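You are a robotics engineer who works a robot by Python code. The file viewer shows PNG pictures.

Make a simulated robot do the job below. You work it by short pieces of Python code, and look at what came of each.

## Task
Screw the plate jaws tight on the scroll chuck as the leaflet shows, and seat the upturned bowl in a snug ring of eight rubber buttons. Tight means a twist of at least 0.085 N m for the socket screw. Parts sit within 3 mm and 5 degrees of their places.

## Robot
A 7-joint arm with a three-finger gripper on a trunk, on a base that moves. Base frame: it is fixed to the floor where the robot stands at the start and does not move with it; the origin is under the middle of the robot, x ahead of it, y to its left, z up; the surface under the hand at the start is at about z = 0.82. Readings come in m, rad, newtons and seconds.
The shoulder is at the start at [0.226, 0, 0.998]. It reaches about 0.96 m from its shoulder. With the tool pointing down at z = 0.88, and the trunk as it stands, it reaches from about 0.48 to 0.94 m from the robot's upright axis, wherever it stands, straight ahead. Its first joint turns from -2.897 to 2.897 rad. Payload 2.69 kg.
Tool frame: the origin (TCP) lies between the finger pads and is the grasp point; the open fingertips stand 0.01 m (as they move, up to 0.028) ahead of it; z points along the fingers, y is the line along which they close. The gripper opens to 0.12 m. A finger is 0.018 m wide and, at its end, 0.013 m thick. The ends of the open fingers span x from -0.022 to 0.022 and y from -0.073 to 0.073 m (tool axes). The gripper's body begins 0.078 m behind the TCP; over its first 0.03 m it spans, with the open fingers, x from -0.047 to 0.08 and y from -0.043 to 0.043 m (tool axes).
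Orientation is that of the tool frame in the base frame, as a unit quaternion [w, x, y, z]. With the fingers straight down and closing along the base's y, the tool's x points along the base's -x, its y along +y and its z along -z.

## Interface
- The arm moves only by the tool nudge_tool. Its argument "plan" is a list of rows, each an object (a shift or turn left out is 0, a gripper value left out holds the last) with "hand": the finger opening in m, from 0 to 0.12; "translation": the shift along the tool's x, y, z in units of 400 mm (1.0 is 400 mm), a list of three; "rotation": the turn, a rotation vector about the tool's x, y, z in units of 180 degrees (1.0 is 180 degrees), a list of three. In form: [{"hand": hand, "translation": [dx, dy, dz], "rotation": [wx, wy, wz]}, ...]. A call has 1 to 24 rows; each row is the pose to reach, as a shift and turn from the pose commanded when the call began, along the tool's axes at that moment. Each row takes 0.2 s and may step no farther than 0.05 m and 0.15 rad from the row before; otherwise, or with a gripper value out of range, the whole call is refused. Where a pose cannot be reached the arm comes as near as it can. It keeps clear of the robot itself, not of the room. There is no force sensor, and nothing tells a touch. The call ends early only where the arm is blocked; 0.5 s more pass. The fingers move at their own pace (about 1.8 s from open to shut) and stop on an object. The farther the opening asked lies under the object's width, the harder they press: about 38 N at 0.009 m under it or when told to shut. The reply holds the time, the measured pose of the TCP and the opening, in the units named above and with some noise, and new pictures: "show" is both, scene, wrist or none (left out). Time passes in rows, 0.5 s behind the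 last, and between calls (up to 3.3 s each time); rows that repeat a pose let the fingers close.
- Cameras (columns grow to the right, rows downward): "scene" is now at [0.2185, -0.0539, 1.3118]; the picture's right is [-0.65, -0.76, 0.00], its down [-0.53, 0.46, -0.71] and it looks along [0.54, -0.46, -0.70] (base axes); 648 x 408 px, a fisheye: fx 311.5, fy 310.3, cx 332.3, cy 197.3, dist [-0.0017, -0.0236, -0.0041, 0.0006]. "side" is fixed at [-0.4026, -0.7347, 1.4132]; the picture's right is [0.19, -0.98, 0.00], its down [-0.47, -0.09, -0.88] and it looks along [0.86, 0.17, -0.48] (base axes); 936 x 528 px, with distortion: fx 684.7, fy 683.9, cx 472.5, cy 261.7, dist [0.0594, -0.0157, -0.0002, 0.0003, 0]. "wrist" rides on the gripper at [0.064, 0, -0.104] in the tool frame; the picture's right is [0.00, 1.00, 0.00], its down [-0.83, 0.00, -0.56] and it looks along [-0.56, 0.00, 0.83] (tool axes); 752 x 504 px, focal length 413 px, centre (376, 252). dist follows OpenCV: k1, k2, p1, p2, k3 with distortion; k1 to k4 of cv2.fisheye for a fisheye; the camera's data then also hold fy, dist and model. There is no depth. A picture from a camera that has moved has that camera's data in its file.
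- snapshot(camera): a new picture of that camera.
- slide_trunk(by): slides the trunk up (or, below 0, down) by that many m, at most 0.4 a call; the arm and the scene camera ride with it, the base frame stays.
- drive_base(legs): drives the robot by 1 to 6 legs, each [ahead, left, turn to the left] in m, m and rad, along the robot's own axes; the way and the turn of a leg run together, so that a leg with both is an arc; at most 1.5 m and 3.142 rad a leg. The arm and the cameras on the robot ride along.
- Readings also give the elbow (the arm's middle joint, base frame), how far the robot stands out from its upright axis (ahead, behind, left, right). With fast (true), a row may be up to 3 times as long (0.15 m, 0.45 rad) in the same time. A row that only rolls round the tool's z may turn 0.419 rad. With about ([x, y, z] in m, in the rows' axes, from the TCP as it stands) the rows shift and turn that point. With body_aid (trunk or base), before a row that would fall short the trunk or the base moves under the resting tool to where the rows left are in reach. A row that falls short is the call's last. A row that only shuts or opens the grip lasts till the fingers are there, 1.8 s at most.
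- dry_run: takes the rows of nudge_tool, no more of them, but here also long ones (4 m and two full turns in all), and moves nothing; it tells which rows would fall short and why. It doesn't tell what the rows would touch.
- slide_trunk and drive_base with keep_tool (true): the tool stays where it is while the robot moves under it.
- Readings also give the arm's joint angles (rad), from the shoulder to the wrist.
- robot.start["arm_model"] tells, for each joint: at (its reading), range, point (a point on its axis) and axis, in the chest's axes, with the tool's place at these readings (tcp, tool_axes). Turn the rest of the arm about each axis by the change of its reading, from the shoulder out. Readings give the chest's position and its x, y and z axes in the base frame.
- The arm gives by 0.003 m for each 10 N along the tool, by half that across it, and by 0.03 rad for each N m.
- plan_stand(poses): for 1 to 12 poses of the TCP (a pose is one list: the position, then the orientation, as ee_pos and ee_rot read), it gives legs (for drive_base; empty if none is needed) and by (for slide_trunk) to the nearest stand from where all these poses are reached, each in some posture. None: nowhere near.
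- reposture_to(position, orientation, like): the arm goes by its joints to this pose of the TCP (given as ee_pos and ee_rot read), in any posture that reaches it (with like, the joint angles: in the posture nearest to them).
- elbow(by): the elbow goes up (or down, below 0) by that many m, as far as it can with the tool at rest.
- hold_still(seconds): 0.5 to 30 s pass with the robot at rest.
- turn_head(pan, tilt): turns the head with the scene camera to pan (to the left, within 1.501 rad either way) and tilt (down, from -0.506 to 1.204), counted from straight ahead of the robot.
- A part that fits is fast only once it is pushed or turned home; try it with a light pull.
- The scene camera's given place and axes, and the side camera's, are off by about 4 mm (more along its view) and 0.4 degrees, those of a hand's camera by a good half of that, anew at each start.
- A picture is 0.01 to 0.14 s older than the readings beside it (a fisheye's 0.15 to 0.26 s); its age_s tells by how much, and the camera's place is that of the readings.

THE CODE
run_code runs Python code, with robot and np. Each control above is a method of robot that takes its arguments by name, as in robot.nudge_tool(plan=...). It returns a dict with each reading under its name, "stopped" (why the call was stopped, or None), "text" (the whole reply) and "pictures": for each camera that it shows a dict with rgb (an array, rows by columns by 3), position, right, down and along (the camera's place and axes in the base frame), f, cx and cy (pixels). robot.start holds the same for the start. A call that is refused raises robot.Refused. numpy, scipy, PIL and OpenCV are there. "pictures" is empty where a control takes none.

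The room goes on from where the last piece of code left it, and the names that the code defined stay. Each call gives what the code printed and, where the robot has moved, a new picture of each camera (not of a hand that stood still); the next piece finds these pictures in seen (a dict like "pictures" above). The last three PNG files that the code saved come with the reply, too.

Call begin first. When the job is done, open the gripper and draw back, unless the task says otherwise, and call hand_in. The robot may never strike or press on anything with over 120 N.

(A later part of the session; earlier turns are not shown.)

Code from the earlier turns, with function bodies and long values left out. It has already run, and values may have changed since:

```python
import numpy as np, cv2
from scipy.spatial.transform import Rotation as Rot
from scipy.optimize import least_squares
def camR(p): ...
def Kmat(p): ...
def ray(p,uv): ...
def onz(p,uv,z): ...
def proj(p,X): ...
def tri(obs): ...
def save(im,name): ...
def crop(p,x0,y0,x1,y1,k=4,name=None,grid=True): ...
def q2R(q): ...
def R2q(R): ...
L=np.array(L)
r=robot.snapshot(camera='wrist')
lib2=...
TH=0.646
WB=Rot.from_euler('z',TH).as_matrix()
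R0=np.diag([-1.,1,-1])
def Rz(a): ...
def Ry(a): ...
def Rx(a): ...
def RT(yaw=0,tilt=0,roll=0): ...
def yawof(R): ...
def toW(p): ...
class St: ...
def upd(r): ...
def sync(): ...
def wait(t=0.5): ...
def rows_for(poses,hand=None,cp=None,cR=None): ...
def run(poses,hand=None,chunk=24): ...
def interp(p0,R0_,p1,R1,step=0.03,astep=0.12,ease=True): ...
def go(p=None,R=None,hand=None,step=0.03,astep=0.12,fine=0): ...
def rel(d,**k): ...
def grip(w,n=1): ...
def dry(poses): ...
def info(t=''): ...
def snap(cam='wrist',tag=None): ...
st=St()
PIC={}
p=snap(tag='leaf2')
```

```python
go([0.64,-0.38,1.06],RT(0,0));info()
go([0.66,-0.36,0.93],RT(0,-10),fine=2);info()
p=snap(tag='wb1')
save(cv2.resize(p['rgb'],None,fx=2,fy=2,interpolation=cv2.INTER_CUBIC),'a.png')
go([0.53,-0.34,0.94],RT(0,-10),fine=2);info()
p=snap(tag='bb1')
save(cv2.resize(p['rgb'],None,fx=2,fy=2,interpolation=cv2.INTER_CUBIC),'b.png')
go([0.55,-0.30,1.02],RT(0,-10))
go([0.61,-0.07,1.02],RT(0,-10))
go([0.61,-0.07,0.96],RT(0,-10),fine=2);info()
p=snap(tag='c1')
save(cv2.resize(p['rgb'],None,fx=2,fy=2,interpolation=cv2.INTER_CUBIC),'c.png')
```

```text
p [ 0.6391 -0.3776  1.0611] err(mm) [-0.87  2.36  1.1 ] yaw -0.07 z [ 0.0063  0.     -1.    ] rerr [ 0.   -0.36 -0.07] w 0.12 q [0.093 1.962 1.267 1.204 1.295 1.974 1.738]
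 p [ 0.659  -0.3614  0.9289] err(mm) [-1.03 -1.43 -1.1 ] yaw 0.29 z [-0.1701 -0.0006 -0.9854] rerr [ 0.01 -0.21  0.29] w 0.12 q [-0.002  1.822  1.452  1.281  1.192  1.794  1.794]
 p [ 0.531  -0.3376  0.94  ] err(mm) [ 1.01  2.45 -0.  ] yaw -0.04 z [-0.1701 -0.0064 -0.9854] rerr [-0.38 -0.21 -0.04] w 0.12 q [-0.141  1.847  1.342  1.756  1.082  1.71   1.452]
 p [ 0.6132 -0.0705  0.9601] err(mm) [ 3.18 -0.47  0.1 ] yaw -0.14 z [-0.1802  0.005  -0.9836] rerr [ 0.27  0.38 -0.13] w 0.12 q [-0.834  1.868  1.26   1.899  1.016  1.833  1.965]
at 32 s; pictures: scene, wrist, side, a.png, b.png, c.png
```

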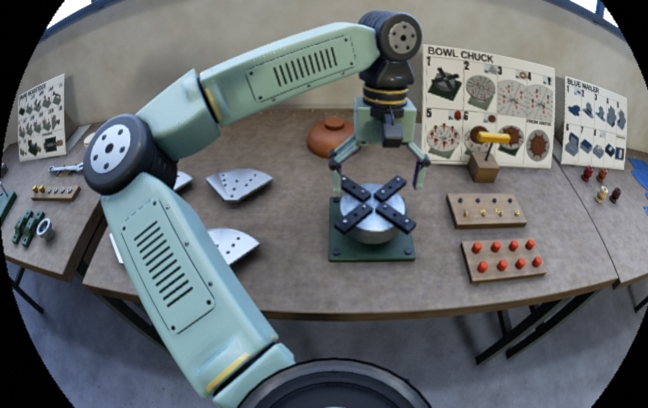

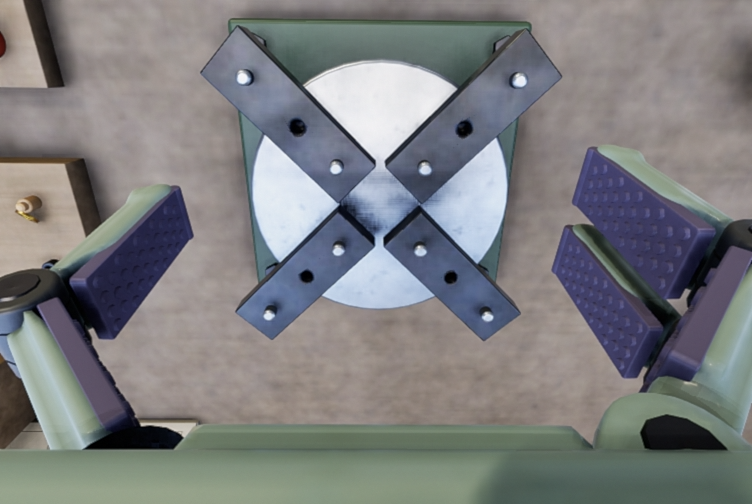

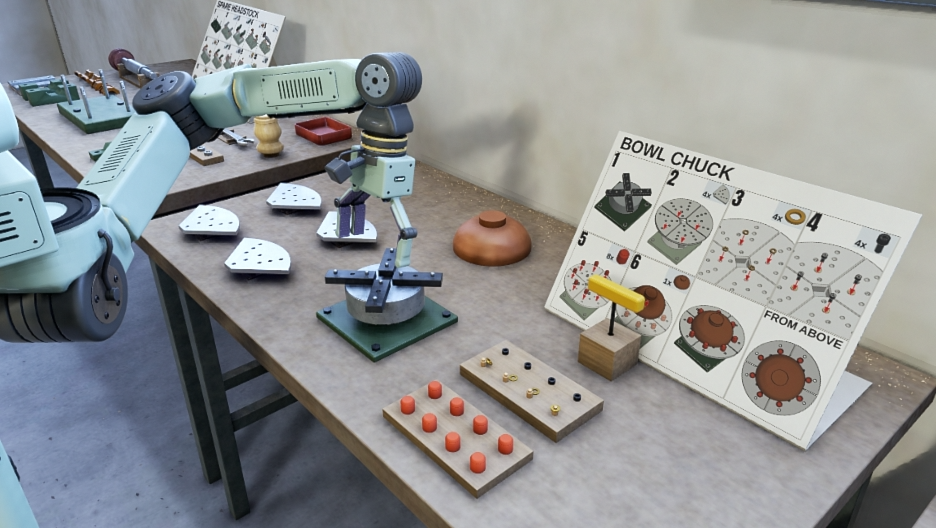

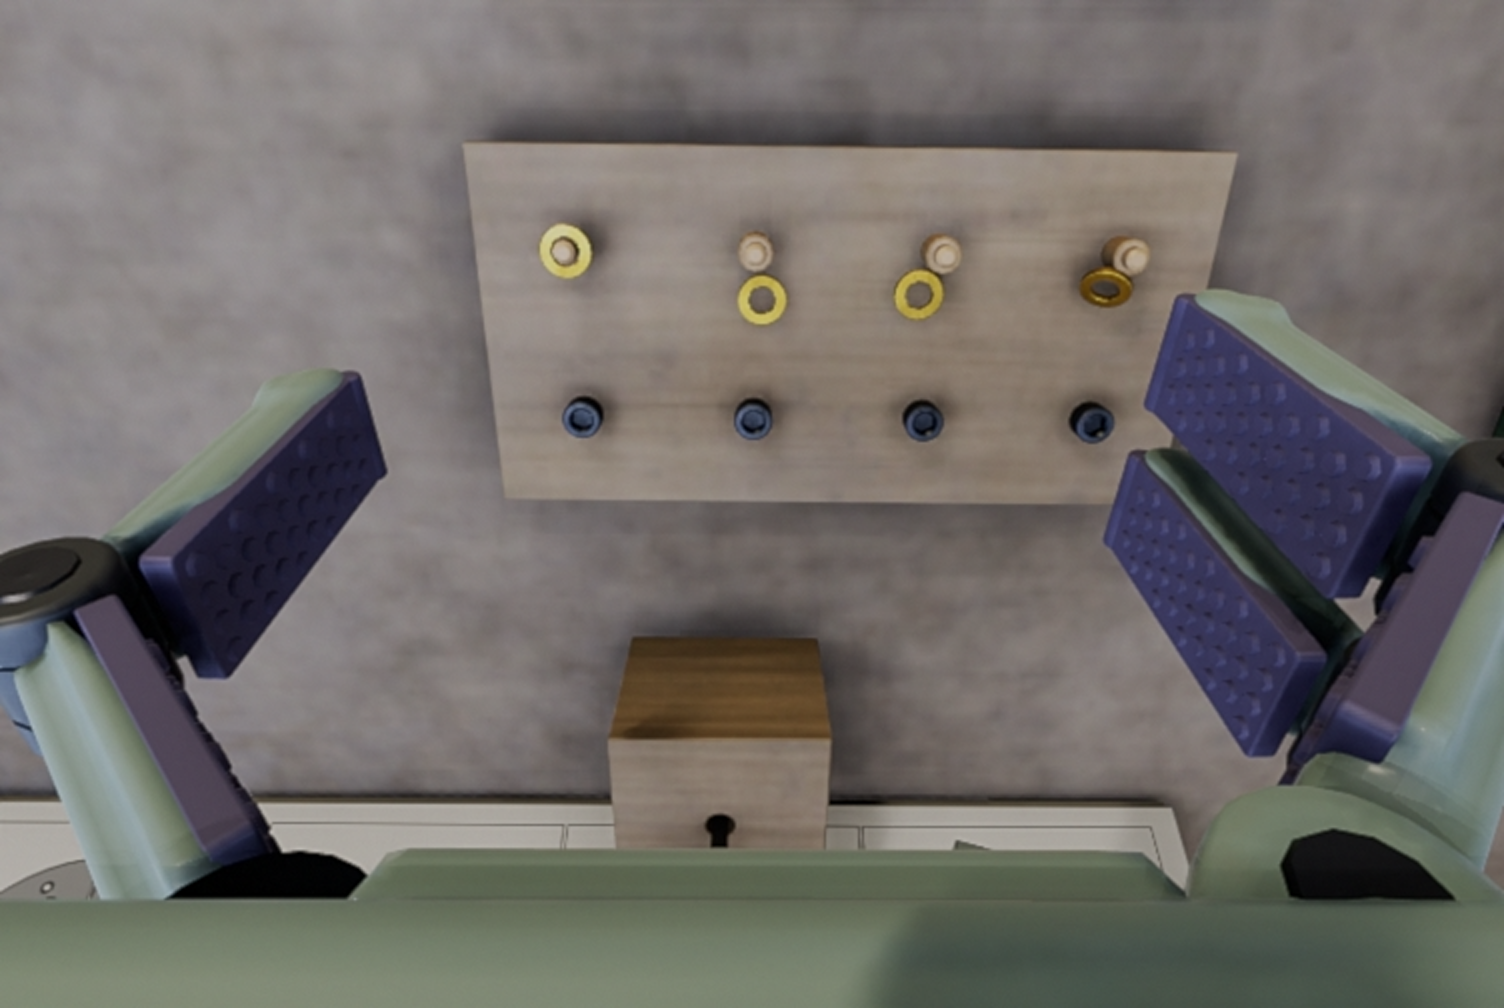

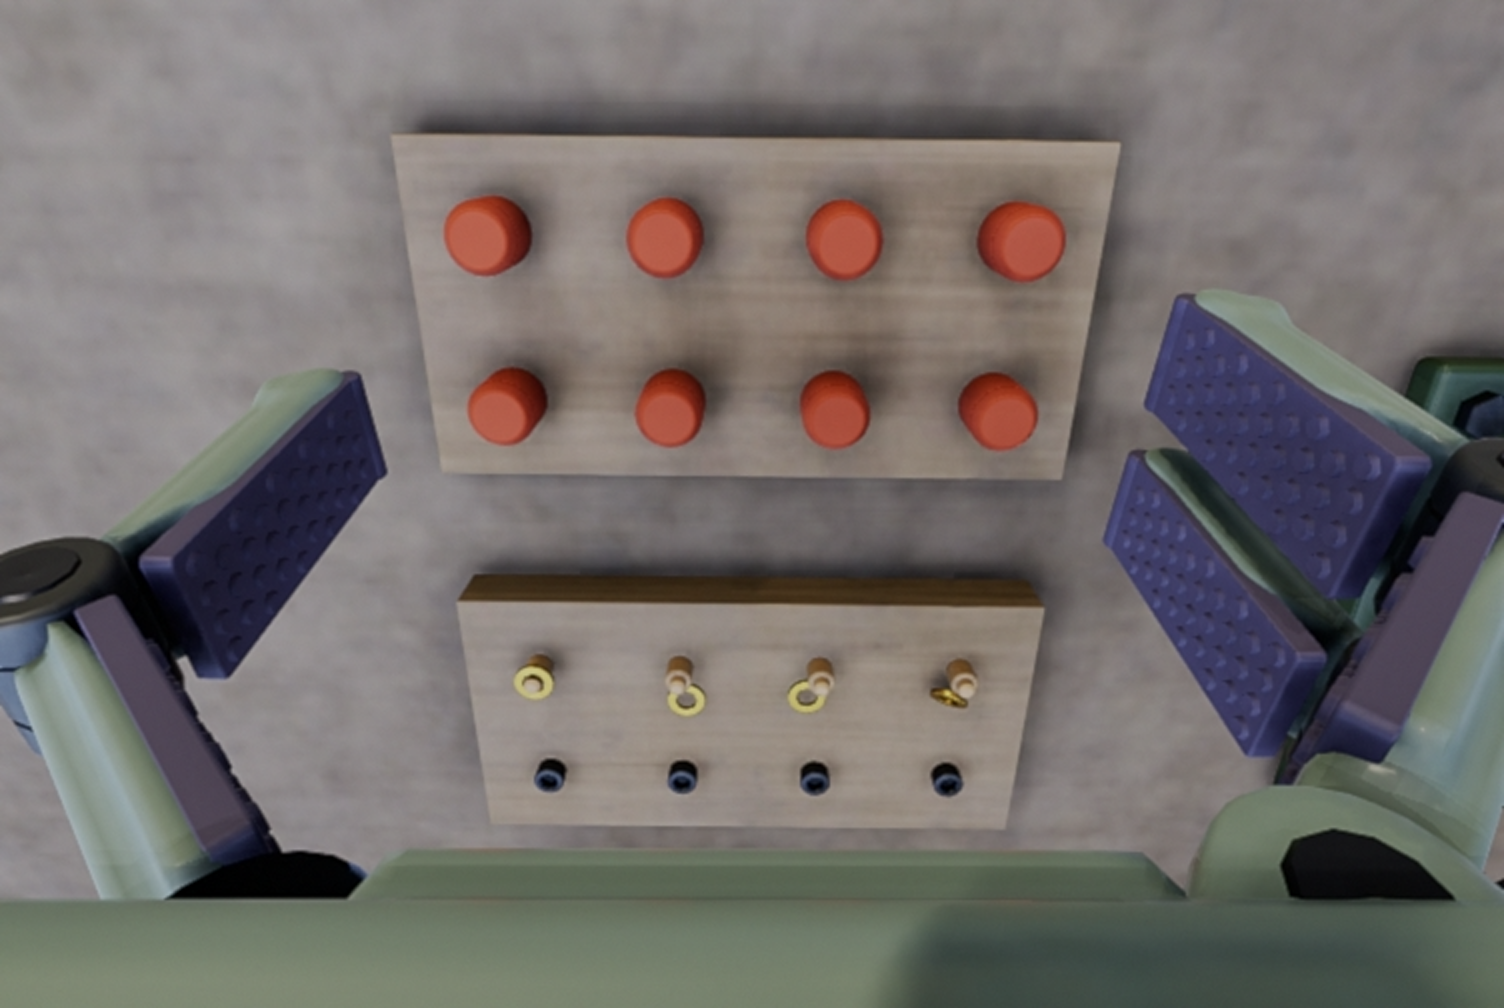

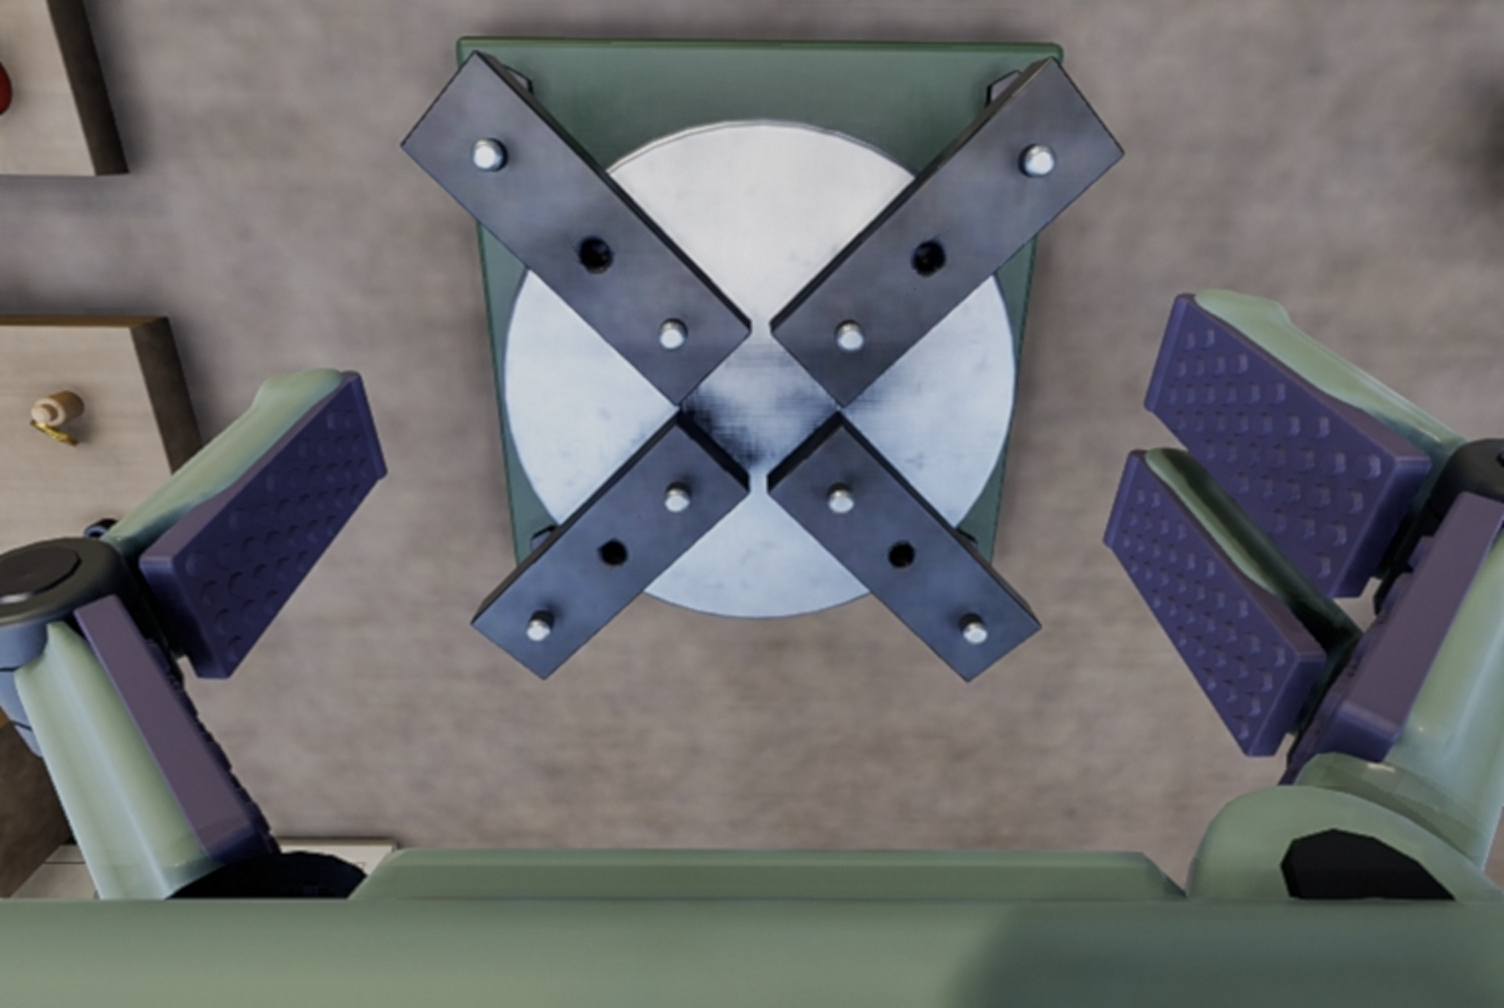

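```python
for i in range(3):
    wait(0.5); info('w')
p=snap(); print(st.R.T@(p['position']-st.p))
for i in range(3):
    run([(st.cp,st.cR)]); info('zero')
for d in ([0.001,0,0],[0.001,0,0],[-0.001,0,0],[-0.001,0,0],[0,0.001,0],[0,0.001,0],[0,-0.001,0],[0,-0.001,0],[0,0,0.001],[0,0,0.001],[0,0,-0.001],[0,0,-0.001]):
    rel(d); a=st.p.copy(); wait(0.5); info(str(d)+str(np.round((a-st.p)*1e3,1)))
```

```text
w p [ 0.6131 -0.0705  0.96  ] err(mm) [ 3.1  -0.53 -0.  ] yaw -0.14 z [-0.1802  0.005  -0.9836] rerr [ 0.27  0.38 -0.13] w 0.12 q [-0.834  1.868  1.26   1.901  1.018  1.831  1.965]
w p [ 0.6131 -0.0705  0.96  ] err(mm) [ 3.1  -0.53 -0.  ] yaw -0.14 z [-0.1802  0.005  -0.9836] rerr [ 0.27  0.38 -0.13] w 0.12 q [-0.834  1.868  1.26   1.901  1.018  1.831  1.965]
w p [ 0.6131 -0.0705  0.96  ] err(mm) [ 3.1  -0.53 -0.  ] yaw -0.14 z [-0.1802  0.005  -0.9836] rerr [ 0.27  0.38 -0.13] w 0.12 q [-0.834  1.868  1.26   1.901  1.018  1.831  1.965]
[ 0.0646 -0.0012 -0.1015]
zero p [ 0.6131 -0.0705  0.96  ] err(mm) [ 3.1  -0.53 -0.  ] yaw -0.14 z [-0.1802  0.005  -0.9836] rerr [ 0.27  0.38 -0.13] w 0.12 q [-0.834  1.868  1.26   1.901  1.018  1.831  1.965]
zero p [ 0.6131 -0.0705  0.96  ] err(mm) [ 3.1  -0.53 -0.  ] yaw -0.14 z [-0.1802  0.005  -0.9836] rerr [ 0.27  0.38 -0.13] w 0.12 q [-0.834  1.868  1.26   1.901  1.018  1.831  1.965]
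zero p [ 0.6131 -0.0705  0.96  ] err(mm) [ 3.1  -0.53 -0.  ] yaw -0.14 z [-0.1802  0.005  -0.9836] rerr [ 0.27  0.38 -0.13] w 0.12 q [-0.834  1.868  1.26   1.901  1.018  1.831  1.965]
[0.001, 0, 0][ 0.1 -0.   0. ] p [ 0.6136 -0.0717  0.9601] err(mm) [ 2.58 -1.67  0.1 ] yaw -0.14 z [-0.1802  0.005  -0.9836] rerr [ 0.27  0.38 -0.13] w 0.12 q [-0.831  1.868  1.262  1.895  1.018  1.831  1.967]
[0.001, 0, 0][0.  0.  0.1] p [ 0.6158 -0.0716  0.9604] err(mm) [ 3.8  -1.62  0.4 ] yaw -0.14 z [-0.1802  0.005  -0.9836] rerr [ 0.27  0.38 -0.13] w 0.12 q [-0.829  1.868  1.264  1.892  1.019  1.833  1.969]
[-0.001, 0, 0][ 0.   0.  -0.1] p [ 0.614  -0.0717  0.9598] err(mm) [ 3.   -1.73 -0.2 ] yaw -0.14 z [-0.1802  0.005  -0.9836] rerr [ 0.27  0.38 -0.13] w 0.12 q [-0.831  1.868  1.262  1.895  1.018  1.831  1.967]
[-0.001, 0, 0][0. 0. 0.] p [ 0.6112 -0.0715  0.96  ] err(mm) [ 1.18 -1.47 -0.  ] yaw -0.14 z [-0.1802  0.005  -0.9836] rerr [ 0.27  0.38 -0.13] w 0.12 q [-0.834  1.866  1.26   1.902  1.018  1.831  1.965]
[0, 0.001, 0][0. 0. 0.] p [ 0.6113 -0.0714  0.96  ] err(mm) [ 1.26 -2.41 -0.  ] yaw -0.14 z [-0.1802  0.005  -0.9836] rerr [ 0.27  0.38 -0.13] w 0.12 q [-0.834  1.866  1.26   1.901  1.018  1.831  1.965]
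[0, 0.001, 0][ 0.   0.  -0.1] p [ 0.6102 -0.0691  0.9578] err(mm) [ 0.15 -1.12 -2.2 ] yaw -0.14 z [-0.1802  0.005  -0.9836] rerr [ 0.27  0.38 -0.13] w 0.12 q [-0.84   1.864  1.258  1.908  1.018  1.831  1.963]
[0, -0.001, 0][-0.1 -0.1  0. ] p [ 0.6118 -0.0701  0.9587] err(mm) [ 1.8  -1.13 -1.3 ] yaw -0.14 z [-0.1802  0.005  -0.9836] rerr [ 0.27  0.38 -0.13] w 0.12 q [-0.836  1.866  1.26   1.906  1.018  1.829  1.962]
[0, -0.001, 0][-0.1 -0.1  0. ] p [ 0.6111 -0.0718  0.9602] err(mm) [ 1.06 -1.81  0.2 ] yaw -0.14 z [-0.1802  0.005  -0.9836] rerr [ 0.27  0.38 -0.13] w 0.12 q [-0.834  1.868  1.258  1.904  1.016  1.831  1.962]
[0, 0, 0.001][0. 0. 0.] p [ 0.6111 -0.0718  0.9602] err(mm) [ 1.06 -1.81 -0.8 ] yaw -0.14 z [-0.1802  0.005  -0.9836] rerr [ 0.27  0.38 -0.13] w 0.12 q [-0.834  1.868  1.258  1.904  1.016  1.831  1.962]
[0, 0, 0.001][-0.1  0.  -0.2] p [ 0.6112 -0.0726  0.9612] err(mm) [ 1.16 -2.61 -0.8 ] yaw -0.14 z [-0.1802  0.005  -0.9836] rerr [ 0.27  0.38 -0.13] w 0.12 q [-0.834  1.869  1.257  1.902  1.014  1.833  1.962]
[0, 0, -0.001][ 0.1 -0.1  0. ] p [ 0.6116 -0.0714  0.9599] err(mm) [ 1.62 -1.39 -1.1 ] yaw -0.14 z [-0.1802  0.005  -0.9836] rerr [ 0.27  0.38 -0.13] w 0.12 q [-0.834  1.868  1.258  1.904  1.016  1.831  1.962]
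[0, 0, -0.001][ 0.1 -0.1  0. ] p [ 0.6107 -0.0711  0.96  ] err(mm) [ 0.66 -1.11 -0.  ] yaw -0.14 z [-0.1802  0.005  -0.9836] rerr [ 0.27  0.38 -0.13] w 0.12 q [-0.834  1.866  1.26   1.906  1.016  1.829  1.96 ]
at 46 s; pictures: scene, wrist, side
```

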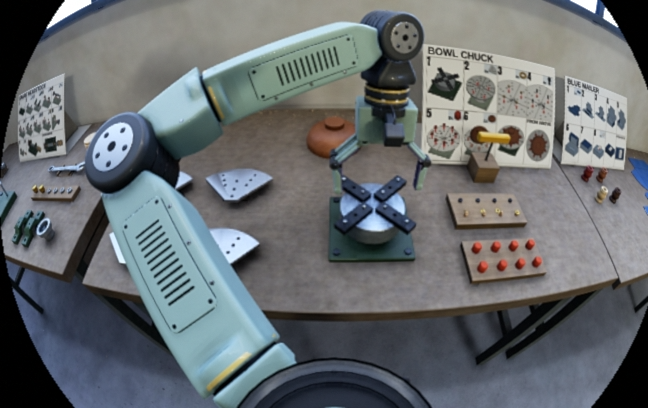

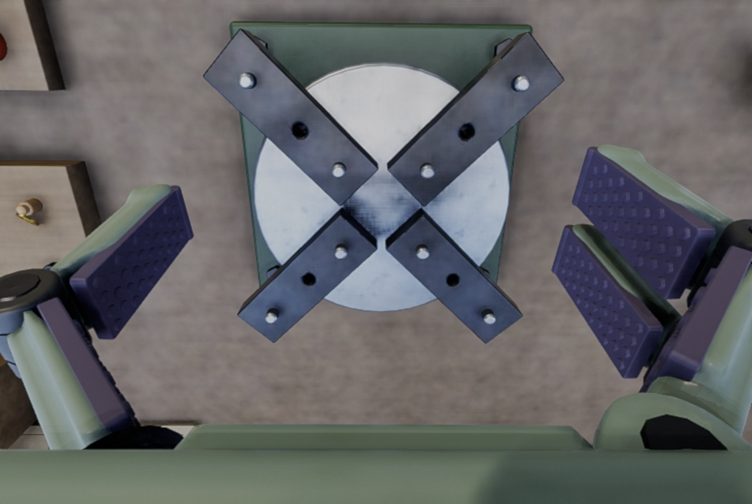

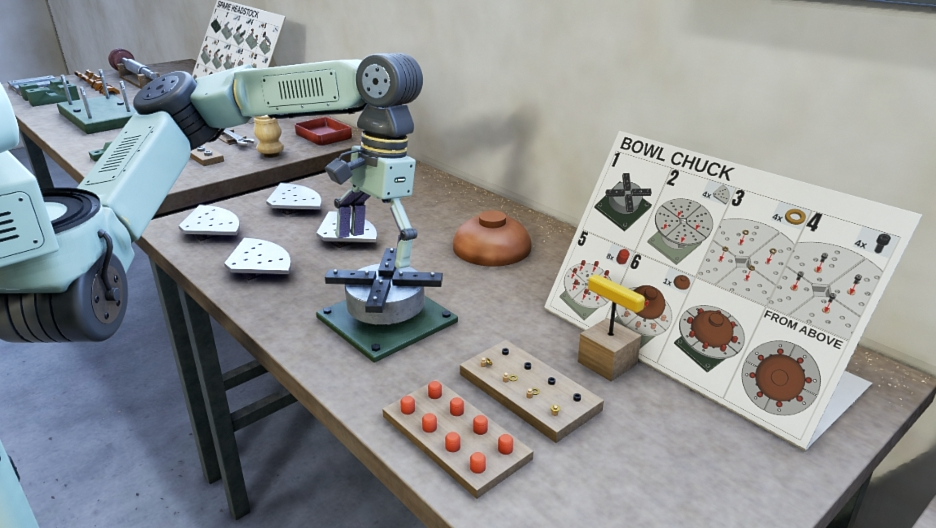

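```python
def gray(p): return cv2.cvtColor(p['rgb'],cv2.COLOR_RGB2GRAY)
def ngray(p):
    g=gray(p).astype(np.float32); m=g[20:400,200:560].mean(); return np.clip(g*110/m,0,255).astype(np.uint8)
p0=snap()
pts=np.array([[247,80],[300,131],[339,170],[427,171],[466,131],[521,83],[341,251],[309,279],[272,316],[423,253],[453,280],[488,316]],np.float32)
c0=st.cp.copy(); X=onz(p0,pts,0.897)
for d in ([0.001,0,0],[0.001,0,0],[0.0005,0,0],[-0.0005,0,0],[-0.001,0,0],[-0.001,0,0],[0,0.001,0],[0,0.001,0],[0,-0.001,0],[0,-0.001,0],[0,0,0.001],[0,0,0.001],[0,0,-0.001],[0,0,-0.001]):
    rel(d); wait(0.5); p=snap()
    q,_,_=cv2.calcOpticalFlowPyrLK(ngray(p0),ngray(p),pts,None,winSize=(21,21),maxLevel=2)
    def f(x):
        pp=dict(p0);pp['position']=p0['position']+x;return (proj(pp,X)-q).ravel()
    s=least_squares(f,np.zeros(3))
    print('cmd',(st.cp-c0)*1e3,'cam',np.round((p['position']-p0['position'])*1e3,2),'ee',np.round((st.p-p0['tp'])*1e3,2),'img',np.round(s.x*1e3,2),'%.2f'%np.std(s.fun),p['along'])
```

```text
cmd [1. 0. 0.] cam [ 0.44 -0.42 -1.2 ] ee [ 1.12 -0.66  0.1 ] img [1.   0.01 0.03] 0.05 [ 0.398   0.0079 -0.9173]
cmd [2. 0. 0.] cam [ 1.74 -1.32 -0.4 ] ee [ 2.22 -0.45  0.  ] img [2.02 0.01 0.05] 0.06 [ 0.3981  0.0065 -0.9173]
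cmd [2.5 0.  0. ] cam [3.8  1.11 0.2 ] ee [ 3.76 -0.17 -0.8 ] img [ 3.06  0.03 -0.01] 0.08 [ 0.3976  0.0066 -0.9175]
cmd [2. 0. 0.] cam [ 1.98 -0.64  0.1 ] ee [1.96 0.72 0.4 ] img [1.99 0.03 0.02] 0.06 [ 0.3972  0.0059 -0.9177]
cmd [1. 0. 0.] cam [ 0.46 -0.78  1.2 ] ee [ 1.14 -0.02 -0.2 ] img [0.96 0.05 1.03] 0.05 [ 0.3968  0.0066 -0.9179]
cmd [0. 0. 0.] cam [-0.12 -0.84  0.8 ] ee [-0.26  0.18 -0.2 ] img [ 0.46 -0.01  0.57] 0.06 [ 0.3967  0.0065 -0.9179]
cmd [0. 1. 0.] cam [ 0.34 -0.12  0.5 ] ee [ 1.28 -0.54  0.  ] img [0.44 1.02 0.57] 0.06 [ 0.3971  0.0071 -0.9178]
cmd [0. 2. 0.] cam [-0.64  1.02  0.  ] ee [-0.04  1.72 -0.5 ] img [0.4  2.04 0.56] 0.06 [ 0.3969  0.0067 -0.9178]
cmd [0. 1. 0.] cam [ 1.   1.5 -0.7] ee [1.18 0.26 0.7 ] img [0.44 1.02 0.56] 0.06 [ 0.3981  0.0066 -0.9173]
cmd [0. 0. 0.] cam [ 0.96  1.22 -0.9 ] ee [ 1.14 -0.02  0.5 ] img [0.41 0.75 0.38] 0.05 [ 0.3981  0.0065 -0.9173]
cmd [0. 0. 1.] cam [-0.58  0.44  1.4 ] ee [0.24 0.18 0.7 ] img [0.38 0.75 1.43] 0.06 [ 0.3979  0.0064 -0.9174]
cmd [0. 0. 2.] cam [0.76 0.82 2.4 ] ee [1.42 0.94 2.  ] img [0.39 0.74 2.45] 0.05 [ 0.3973  0.0067 -0.9177]
cmd [0. 0. 1.] cam [ 0.9 -0.2  1.9] ee [0.72 0.54 1.  ] img [0.37 0.73 1.4 ] 0.06 [ 0.3974  0.0057 -0.9176]
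cmd [0. 0. 0.] cam [ 0.16  0.62 -0.1 ] ee [ 0.36 -0.48 -0.4 ] img [0.35 0.71 0.33] 0.06 [ 0.398   0.0069 -0.9174]
at 60 s; pictures: scene, wrist, side
```

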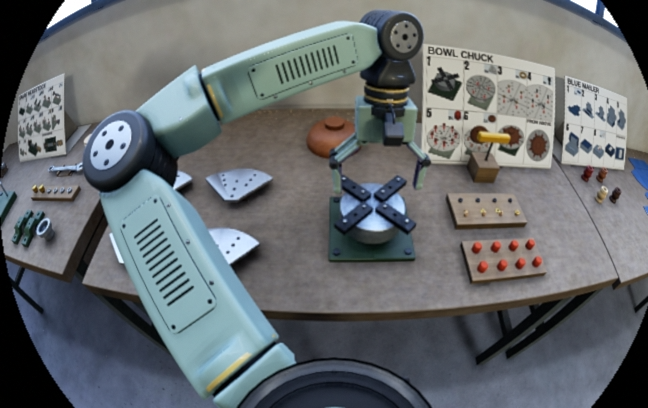

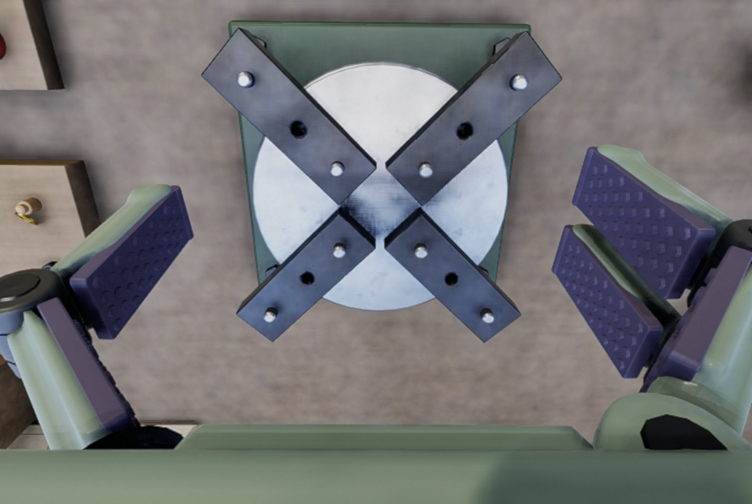

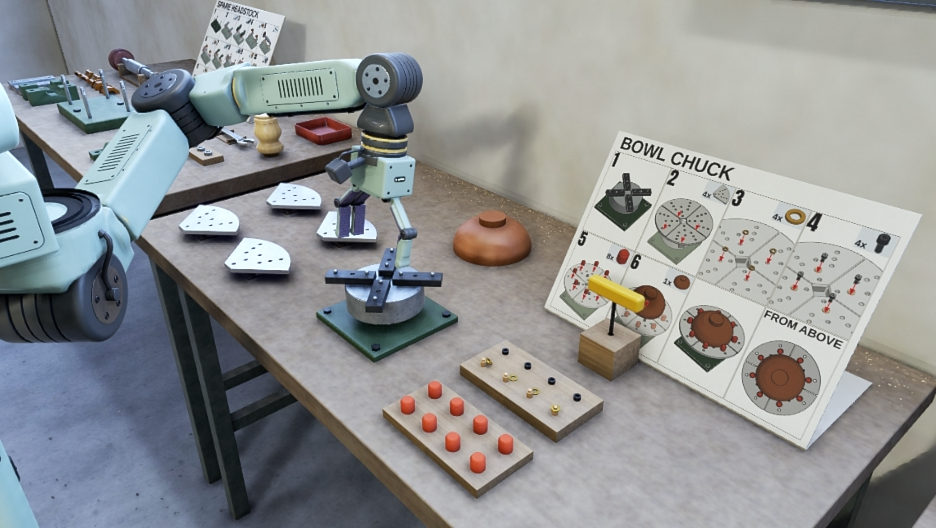

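```python
def big(p,name,k=2): save(cv2.resize(p['rgb'],None,fx=k,fy=k,interpolation=cv2.INTER_CUBIC),name)
go([0.60,-0.05,1.0],RT(0,-10))
go([0.57,0.22,1.0],RT(0,-10))
go([0.57,0.22,0.93],RT(0,-10));wait();info()
p=snap(tag='p2a');big(p,'a.png')
go([0.62,0.22,0.95],RT(0,25));wait();info()
p=snap(tag='p4a');big(p,'b.png')
print(dry([(np.array([0.58,0.12,0.93]),RT(70,30))]))
crop(snap('side'),170,170,400,290,6,'c.png')
```

```text
p [0.5709 0.2223 0.9323] err(mm) [0.93 2.29 2.3 ] yaw -0.25 z [-0.1807  0.007  -0.9835] rerr [ 0.36  0.41 -0.25] w 0.12 q [-1.513  1.857  1.33   1.908  1.145  1.859  2.686]
 p [0.6235 0.2192 0.9511] err(mm) [ 3.47 -0.8   1.1 ] yaw 0.02 z [ 0.4195  0.0024 -0.9078] rerr [0.14 0.2  0.03] w 0.12 q [-1.705  1.696  1.159  2.15   1.438  1.457  2.648]
every row is in reach
at 69 s; pictures: scene, wrist, side, a.png, b.png, c.png
```

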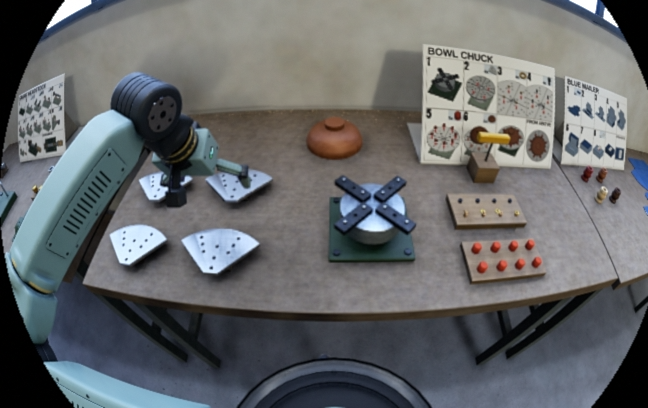

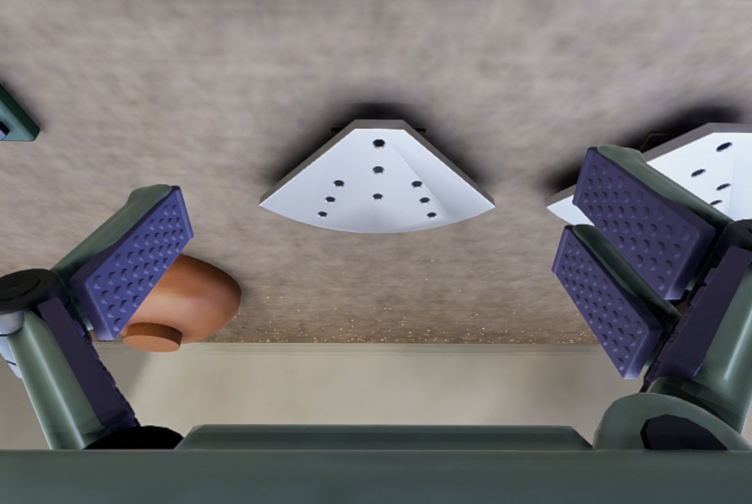

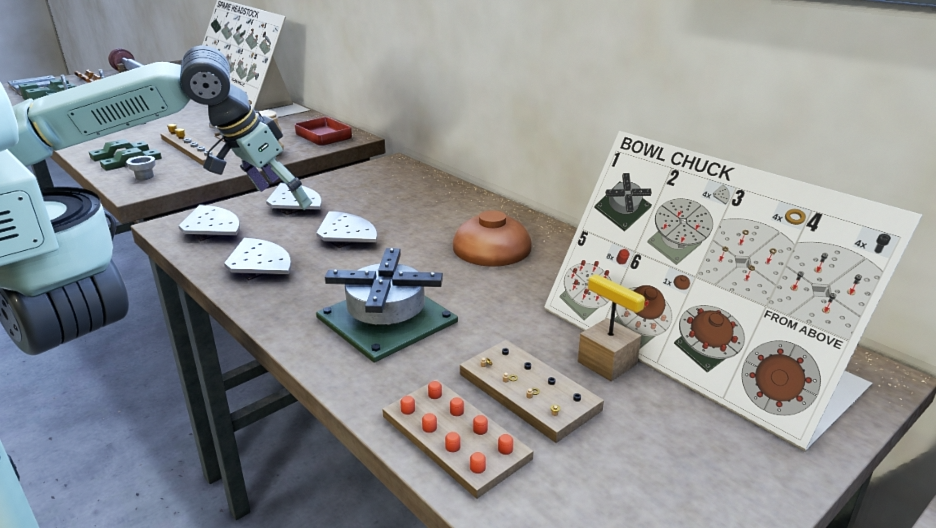

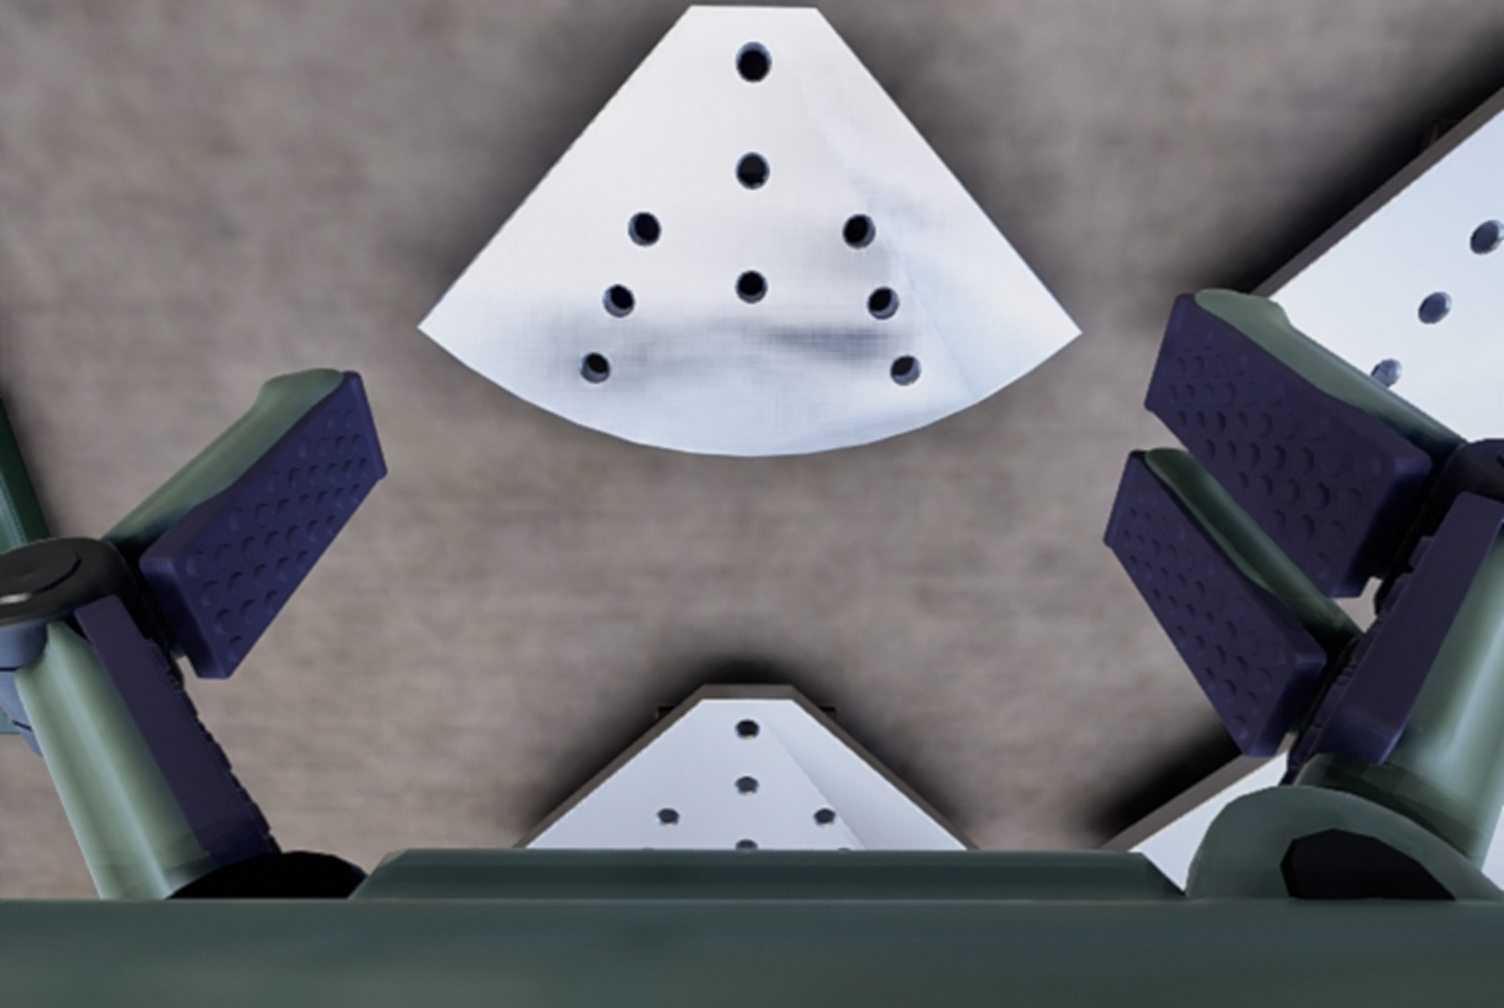

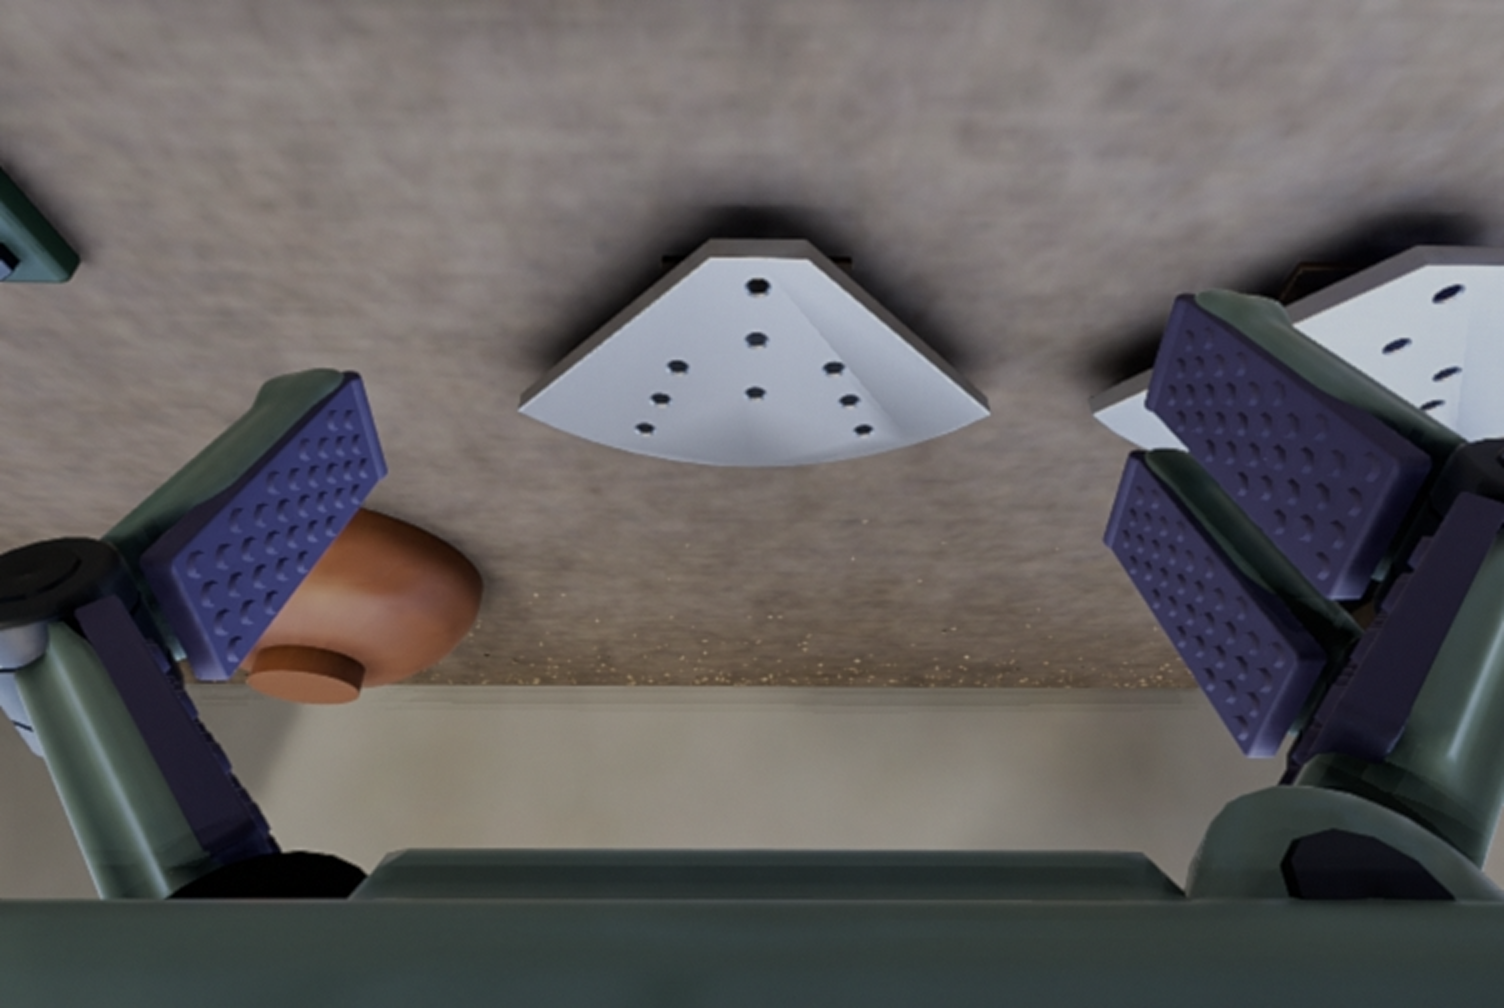

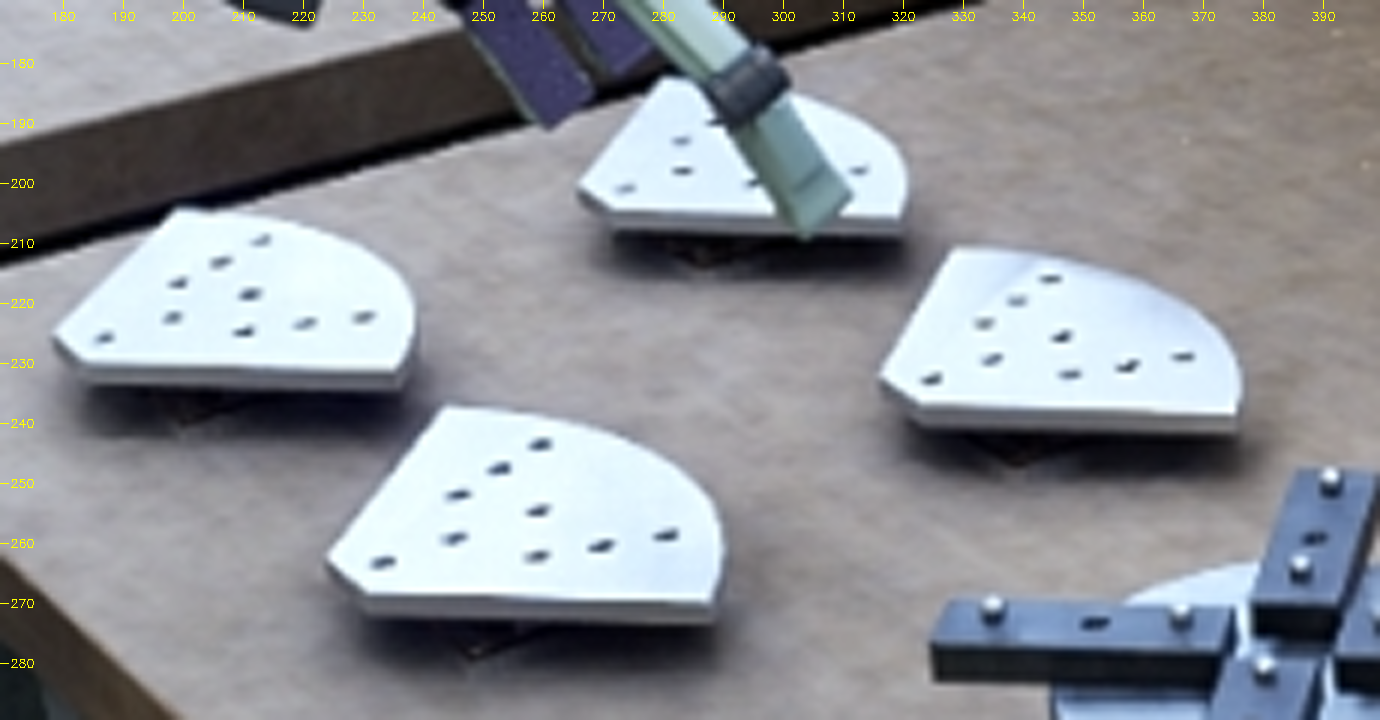

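```python
CAMP=np.array([0.0646,-0.0007,-0.1025]); CAMR=np.array([[0.0069,0.9999,-0.0004],[-0.8303,0.0055,-0.5573],[-0.5573,0.0041,0.8302]])
CAMR=Rot.from_matrix(CAMR).as_matrix()
def lookpose(X,yaw,tilt,dist,uv=(376,200),roll=0):
    R=RT(yaw,tilt,roll); d=np.array([(uv[0]-376)/412.7,(uv[1]-252)/412.7,1]); d/=np.linalg.norm(d)
    return np.array(X)-R@(CAMP+dist*CAMR.T@d),R
def goyaw(p,yaw,tilt=0,roll=0,step=0.03,astep=0.13,hand=None):
    # turns about the vertical by way of the yaw number (may exceed 180 deg)
    y0,t0,r0=st.ytr; p=np.array(p,float); p0=st.cp.copy()
    ang=np.radians(np.linalg.norm([yaw-y0,tilt-t0,roll-r0]))
    n=max(1,int(np.ceil(max(np.linalg.norm(p-p0)/step,ang/astep))))
    ts=np.arange(1,n+1)/n
    if n>=3:
        w=np.r_[0.5,np.ones(n-1),0.5]; ts=np.cumsum(w)/w.sum()
    run([(p0+(p-p0)*t,RT(y0+(yaw-y0)*t,t0+(tilt-t0)*t,r0+(roll-r0)*t)) for t in ts],hand,chunk=20)
    st.ytr=(yaw,tilt,roll)
st.ytr=(0,25,0)
X2,e=tri([(PIC['p2a'],(373.5,364.5)),(PIC['p4a'],(379,143))]);print(X2,e)
T=np.array([0.575,0.225,X2[2]]);print(onz(PIC['p2a'],(376,115),X2[2]))
T=onz(PIC['p2a'],(376,125),X2[2])
views=[(0,0,.2,(376,200),0),(0,-20,.19,(376,260),0),(30,-10,.2,(330,220),10),(60,0,.2,(376,150),0),(90,-15,.19,(376,250),0),(120,5,.22,(376,170),-10),(150,-10,.2,(400,250),0),(180,0,.21,(376,200),0),(210,-15,.2,(376,260),10),(240,0,.22,(376,170),0),(270,-10,.2,(376,220),0),(270,0,.28,(376,150),0)]
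for v in views:
    p,R=lookpose(T,v[0],v[1],v[2],v[3],v[4]);print(v,p)
```

```text
[0.6882 0.2201 0.8402] [array([-0.4,  0.1]), array([ 0.5, -0.1])]
[0.5434 0.2216 0.8402]
(0, 0, 0.2, (376, 200), 0) [0.5227 0.2217 0.9164]
(0, -20, 0.19, (376, 260), 0) [0.5245 0.2215 0.9054]
(30, -10, 0.2, (330, 220), 10) [0.5125 0.2404 0.9107]
(60, 0, 0.2, (376, 150), 0) [0.5459 0.2185 0.9257]
(90, -15, 0.19, (376, 250), 0) [0.548  0.1969 0.9046]
(120, 5, 0.22, (376, 170), -10) [0.5773 0.2056 0.9371]
(150, -10, 0.2, (400, 250), 0) [0.5833 0.2148 0.911 ]
(180, 0, 0.21, (376, 200), 0) [0.5777 0.2217 0.9254]
(210, -15, 0.2, (376, 260), 10) [0.5815 0.2289 0.9116]
(240, 0, 0.22, (376, 170), 0) [0.558  0.239  0.9408]
(270, -10, 0.2, (376, 220), 0) [0.5479 0.2424 0.9167]
(270, 0, 0.28, (376, 150), 0) [0.5479 0.2528 1.0009]
at 69 s; pictures: none, as the robot has not moved
```

```python
CAL=[]
for i,v in enumerate(views):
    p,R=lookpose(T,v[0],v[1],v[2],v[3],v[4]); p[2]+=0.008
    goyaw(p,v[0],v[1],v[4]); wait(0.5); info(); CAL.append(snap(tag='cal%d'%i))
def montage(ims,name,cols=3,k=0.66):
    ims=[cv2.resize(i['rgb'] if isinstance(i,dict) else i,None,fx=k,fy=k,interpolation=cv2.INTER_AREA if k<1 else cv2.INTER_CUBIC) for i in ims]
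    h=max(i.shape[0] for i in ims);w=max(i.shape[1] for i in ims);n=-(-len(ims)//cols)
    M=np.zeros((h*n,w*cols,3),np.uint8)
    for j,i in enumerate(ims): M[j//cols*h:j//cols*h+i.shape[0],j%cols*w:j%cols*w+i.shape[1]]=i
    save(M,name)
montage(CAL,'a.png',3,0.6)
```

```text
p [0.5231 0.2212 0.9243] err(mm) [ 0.42 -0.45 -0.12] yaw 0.03 z [-0.0019  0.0057 -1.    ] rerr [0.33 0.11 0.03] w 0.12 q [-1.751  1.792  1.222  2.159  1.194  1.731  2.672]
 p [0.5262 0.2194 0.9135] err(mm) [ 1.68 -2.18  0.14] yaw -0.12 z [-0.343   0.0078 -0.9393] rerr [ 0.43  0.06 -0.12] w 0.12 q [-1.543  1.866  1.401  1.965  1.082  1.923  2.663]
 p [0.5142 0.2402 0.9178] err(mm) [ 1.74 -0.24 -0.92] yaw 31.89 z [-0.0658 -0.236  -0.9695] rerr [0.   0.29 0.09] w 0.12 q [-1.805  1.806  1.318  2.004  1.     1.698  2.328]
 p [0.5489 0.2171 0.9354] err(mm) [ 2.98 -1.37  1.72] yaw 60.33 z [-0.003   0.0026 -1.    ] rerr [0.15 0.17 0.33] w 0.12 q [-1.71   1.929  1.285  2.084  1.122  1.634  1.66 ]
 p [0.5497 0.1963 0.9114] err(mm) [ 1.67 -0.66 -1.18] yaw 89.95 z [-0.005  -0.259  -0.9659] rerr [-0.01  0.28 -0.05] w 0.12 q [-1.737  1.878  1.365  2.04   0.955  1.527  1.239]
 p [0.5782 0.2043 0.9463] err(mm) [ 0.84 -1.22  1.16] yaw 120.87 z [-0.1925 -0.0083 -0.9813] rerr [ 0.24 -0.05 -0.05] w 0.12 q [-1.485  1.951  1.365  1.876  1.051  1.813  0.588]
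 p [0.5869 0.2142 0.9191] err(mm) [ 3.65 -0.61  0.08] yaw 150.11 z [ 0.1471 -0.0847 -0.9855] rerr [0.11 0.2  0.11] w 0.12 q [-1.717  1.883  1.323  2.07   1.157  1.457  0.126]
 p [0.5781 0.2223 0.9342] err(mm) [0.47 0.69 0.85] yaw 179.82 z [ 0.0006  0.0044 -1.    ] rerr [ 0.25 -0.04 -0.18] w 0.12 q [-1.63   1.939  1.333  1.998  1.143  1.621 -0.414]
 p [0.5843 0.2278 0.9202] err(mm) [ 2.74 -1.05  0.61] yaw -147.47 z [ 0.1322  0.2805 -0.9507] rerr [ 0.17  0.13 -0.08] w 0.12 q [-1.63   1.92   1.307  2.192  1.45   1.62  -1.136]
 p [0.5612 0.2394 0.9491] err(mm) [3.16 0.37 0.31] yaw -120.14 z [-0.0003  0.0056 -1.    ] rerr [ 0.32  0.02 -0.14] w 0.12 q [-1.684  1.911  1.269  1.991  1.14   1.693 -1.421]
 p [0.5512 0.2418 0.9234] err(mm) [ 3.26 -0.54 -1.27] yaw -90.15 z [-0.0017  0.1791 -0.9838] rerr [ 0.31  0.13 -0.15] w 0.12 q [-1.7    1.96   1.325  2.126  1.274  1.646 -2.028]
 p [0.5486 0.2527 1.0101] err(mm) [ 0.73 -0.06  1.24] yaw -90.11 z [ 0.0036  0.0072 -1.    ] rerr [ 0.41 -0.2  -0.11] w 0.12 q [-1.709  1.951  1.155  1.901  1.072  1.808 -1.892]
at 93 s; pictures: scene, wrist, side, a.png
```

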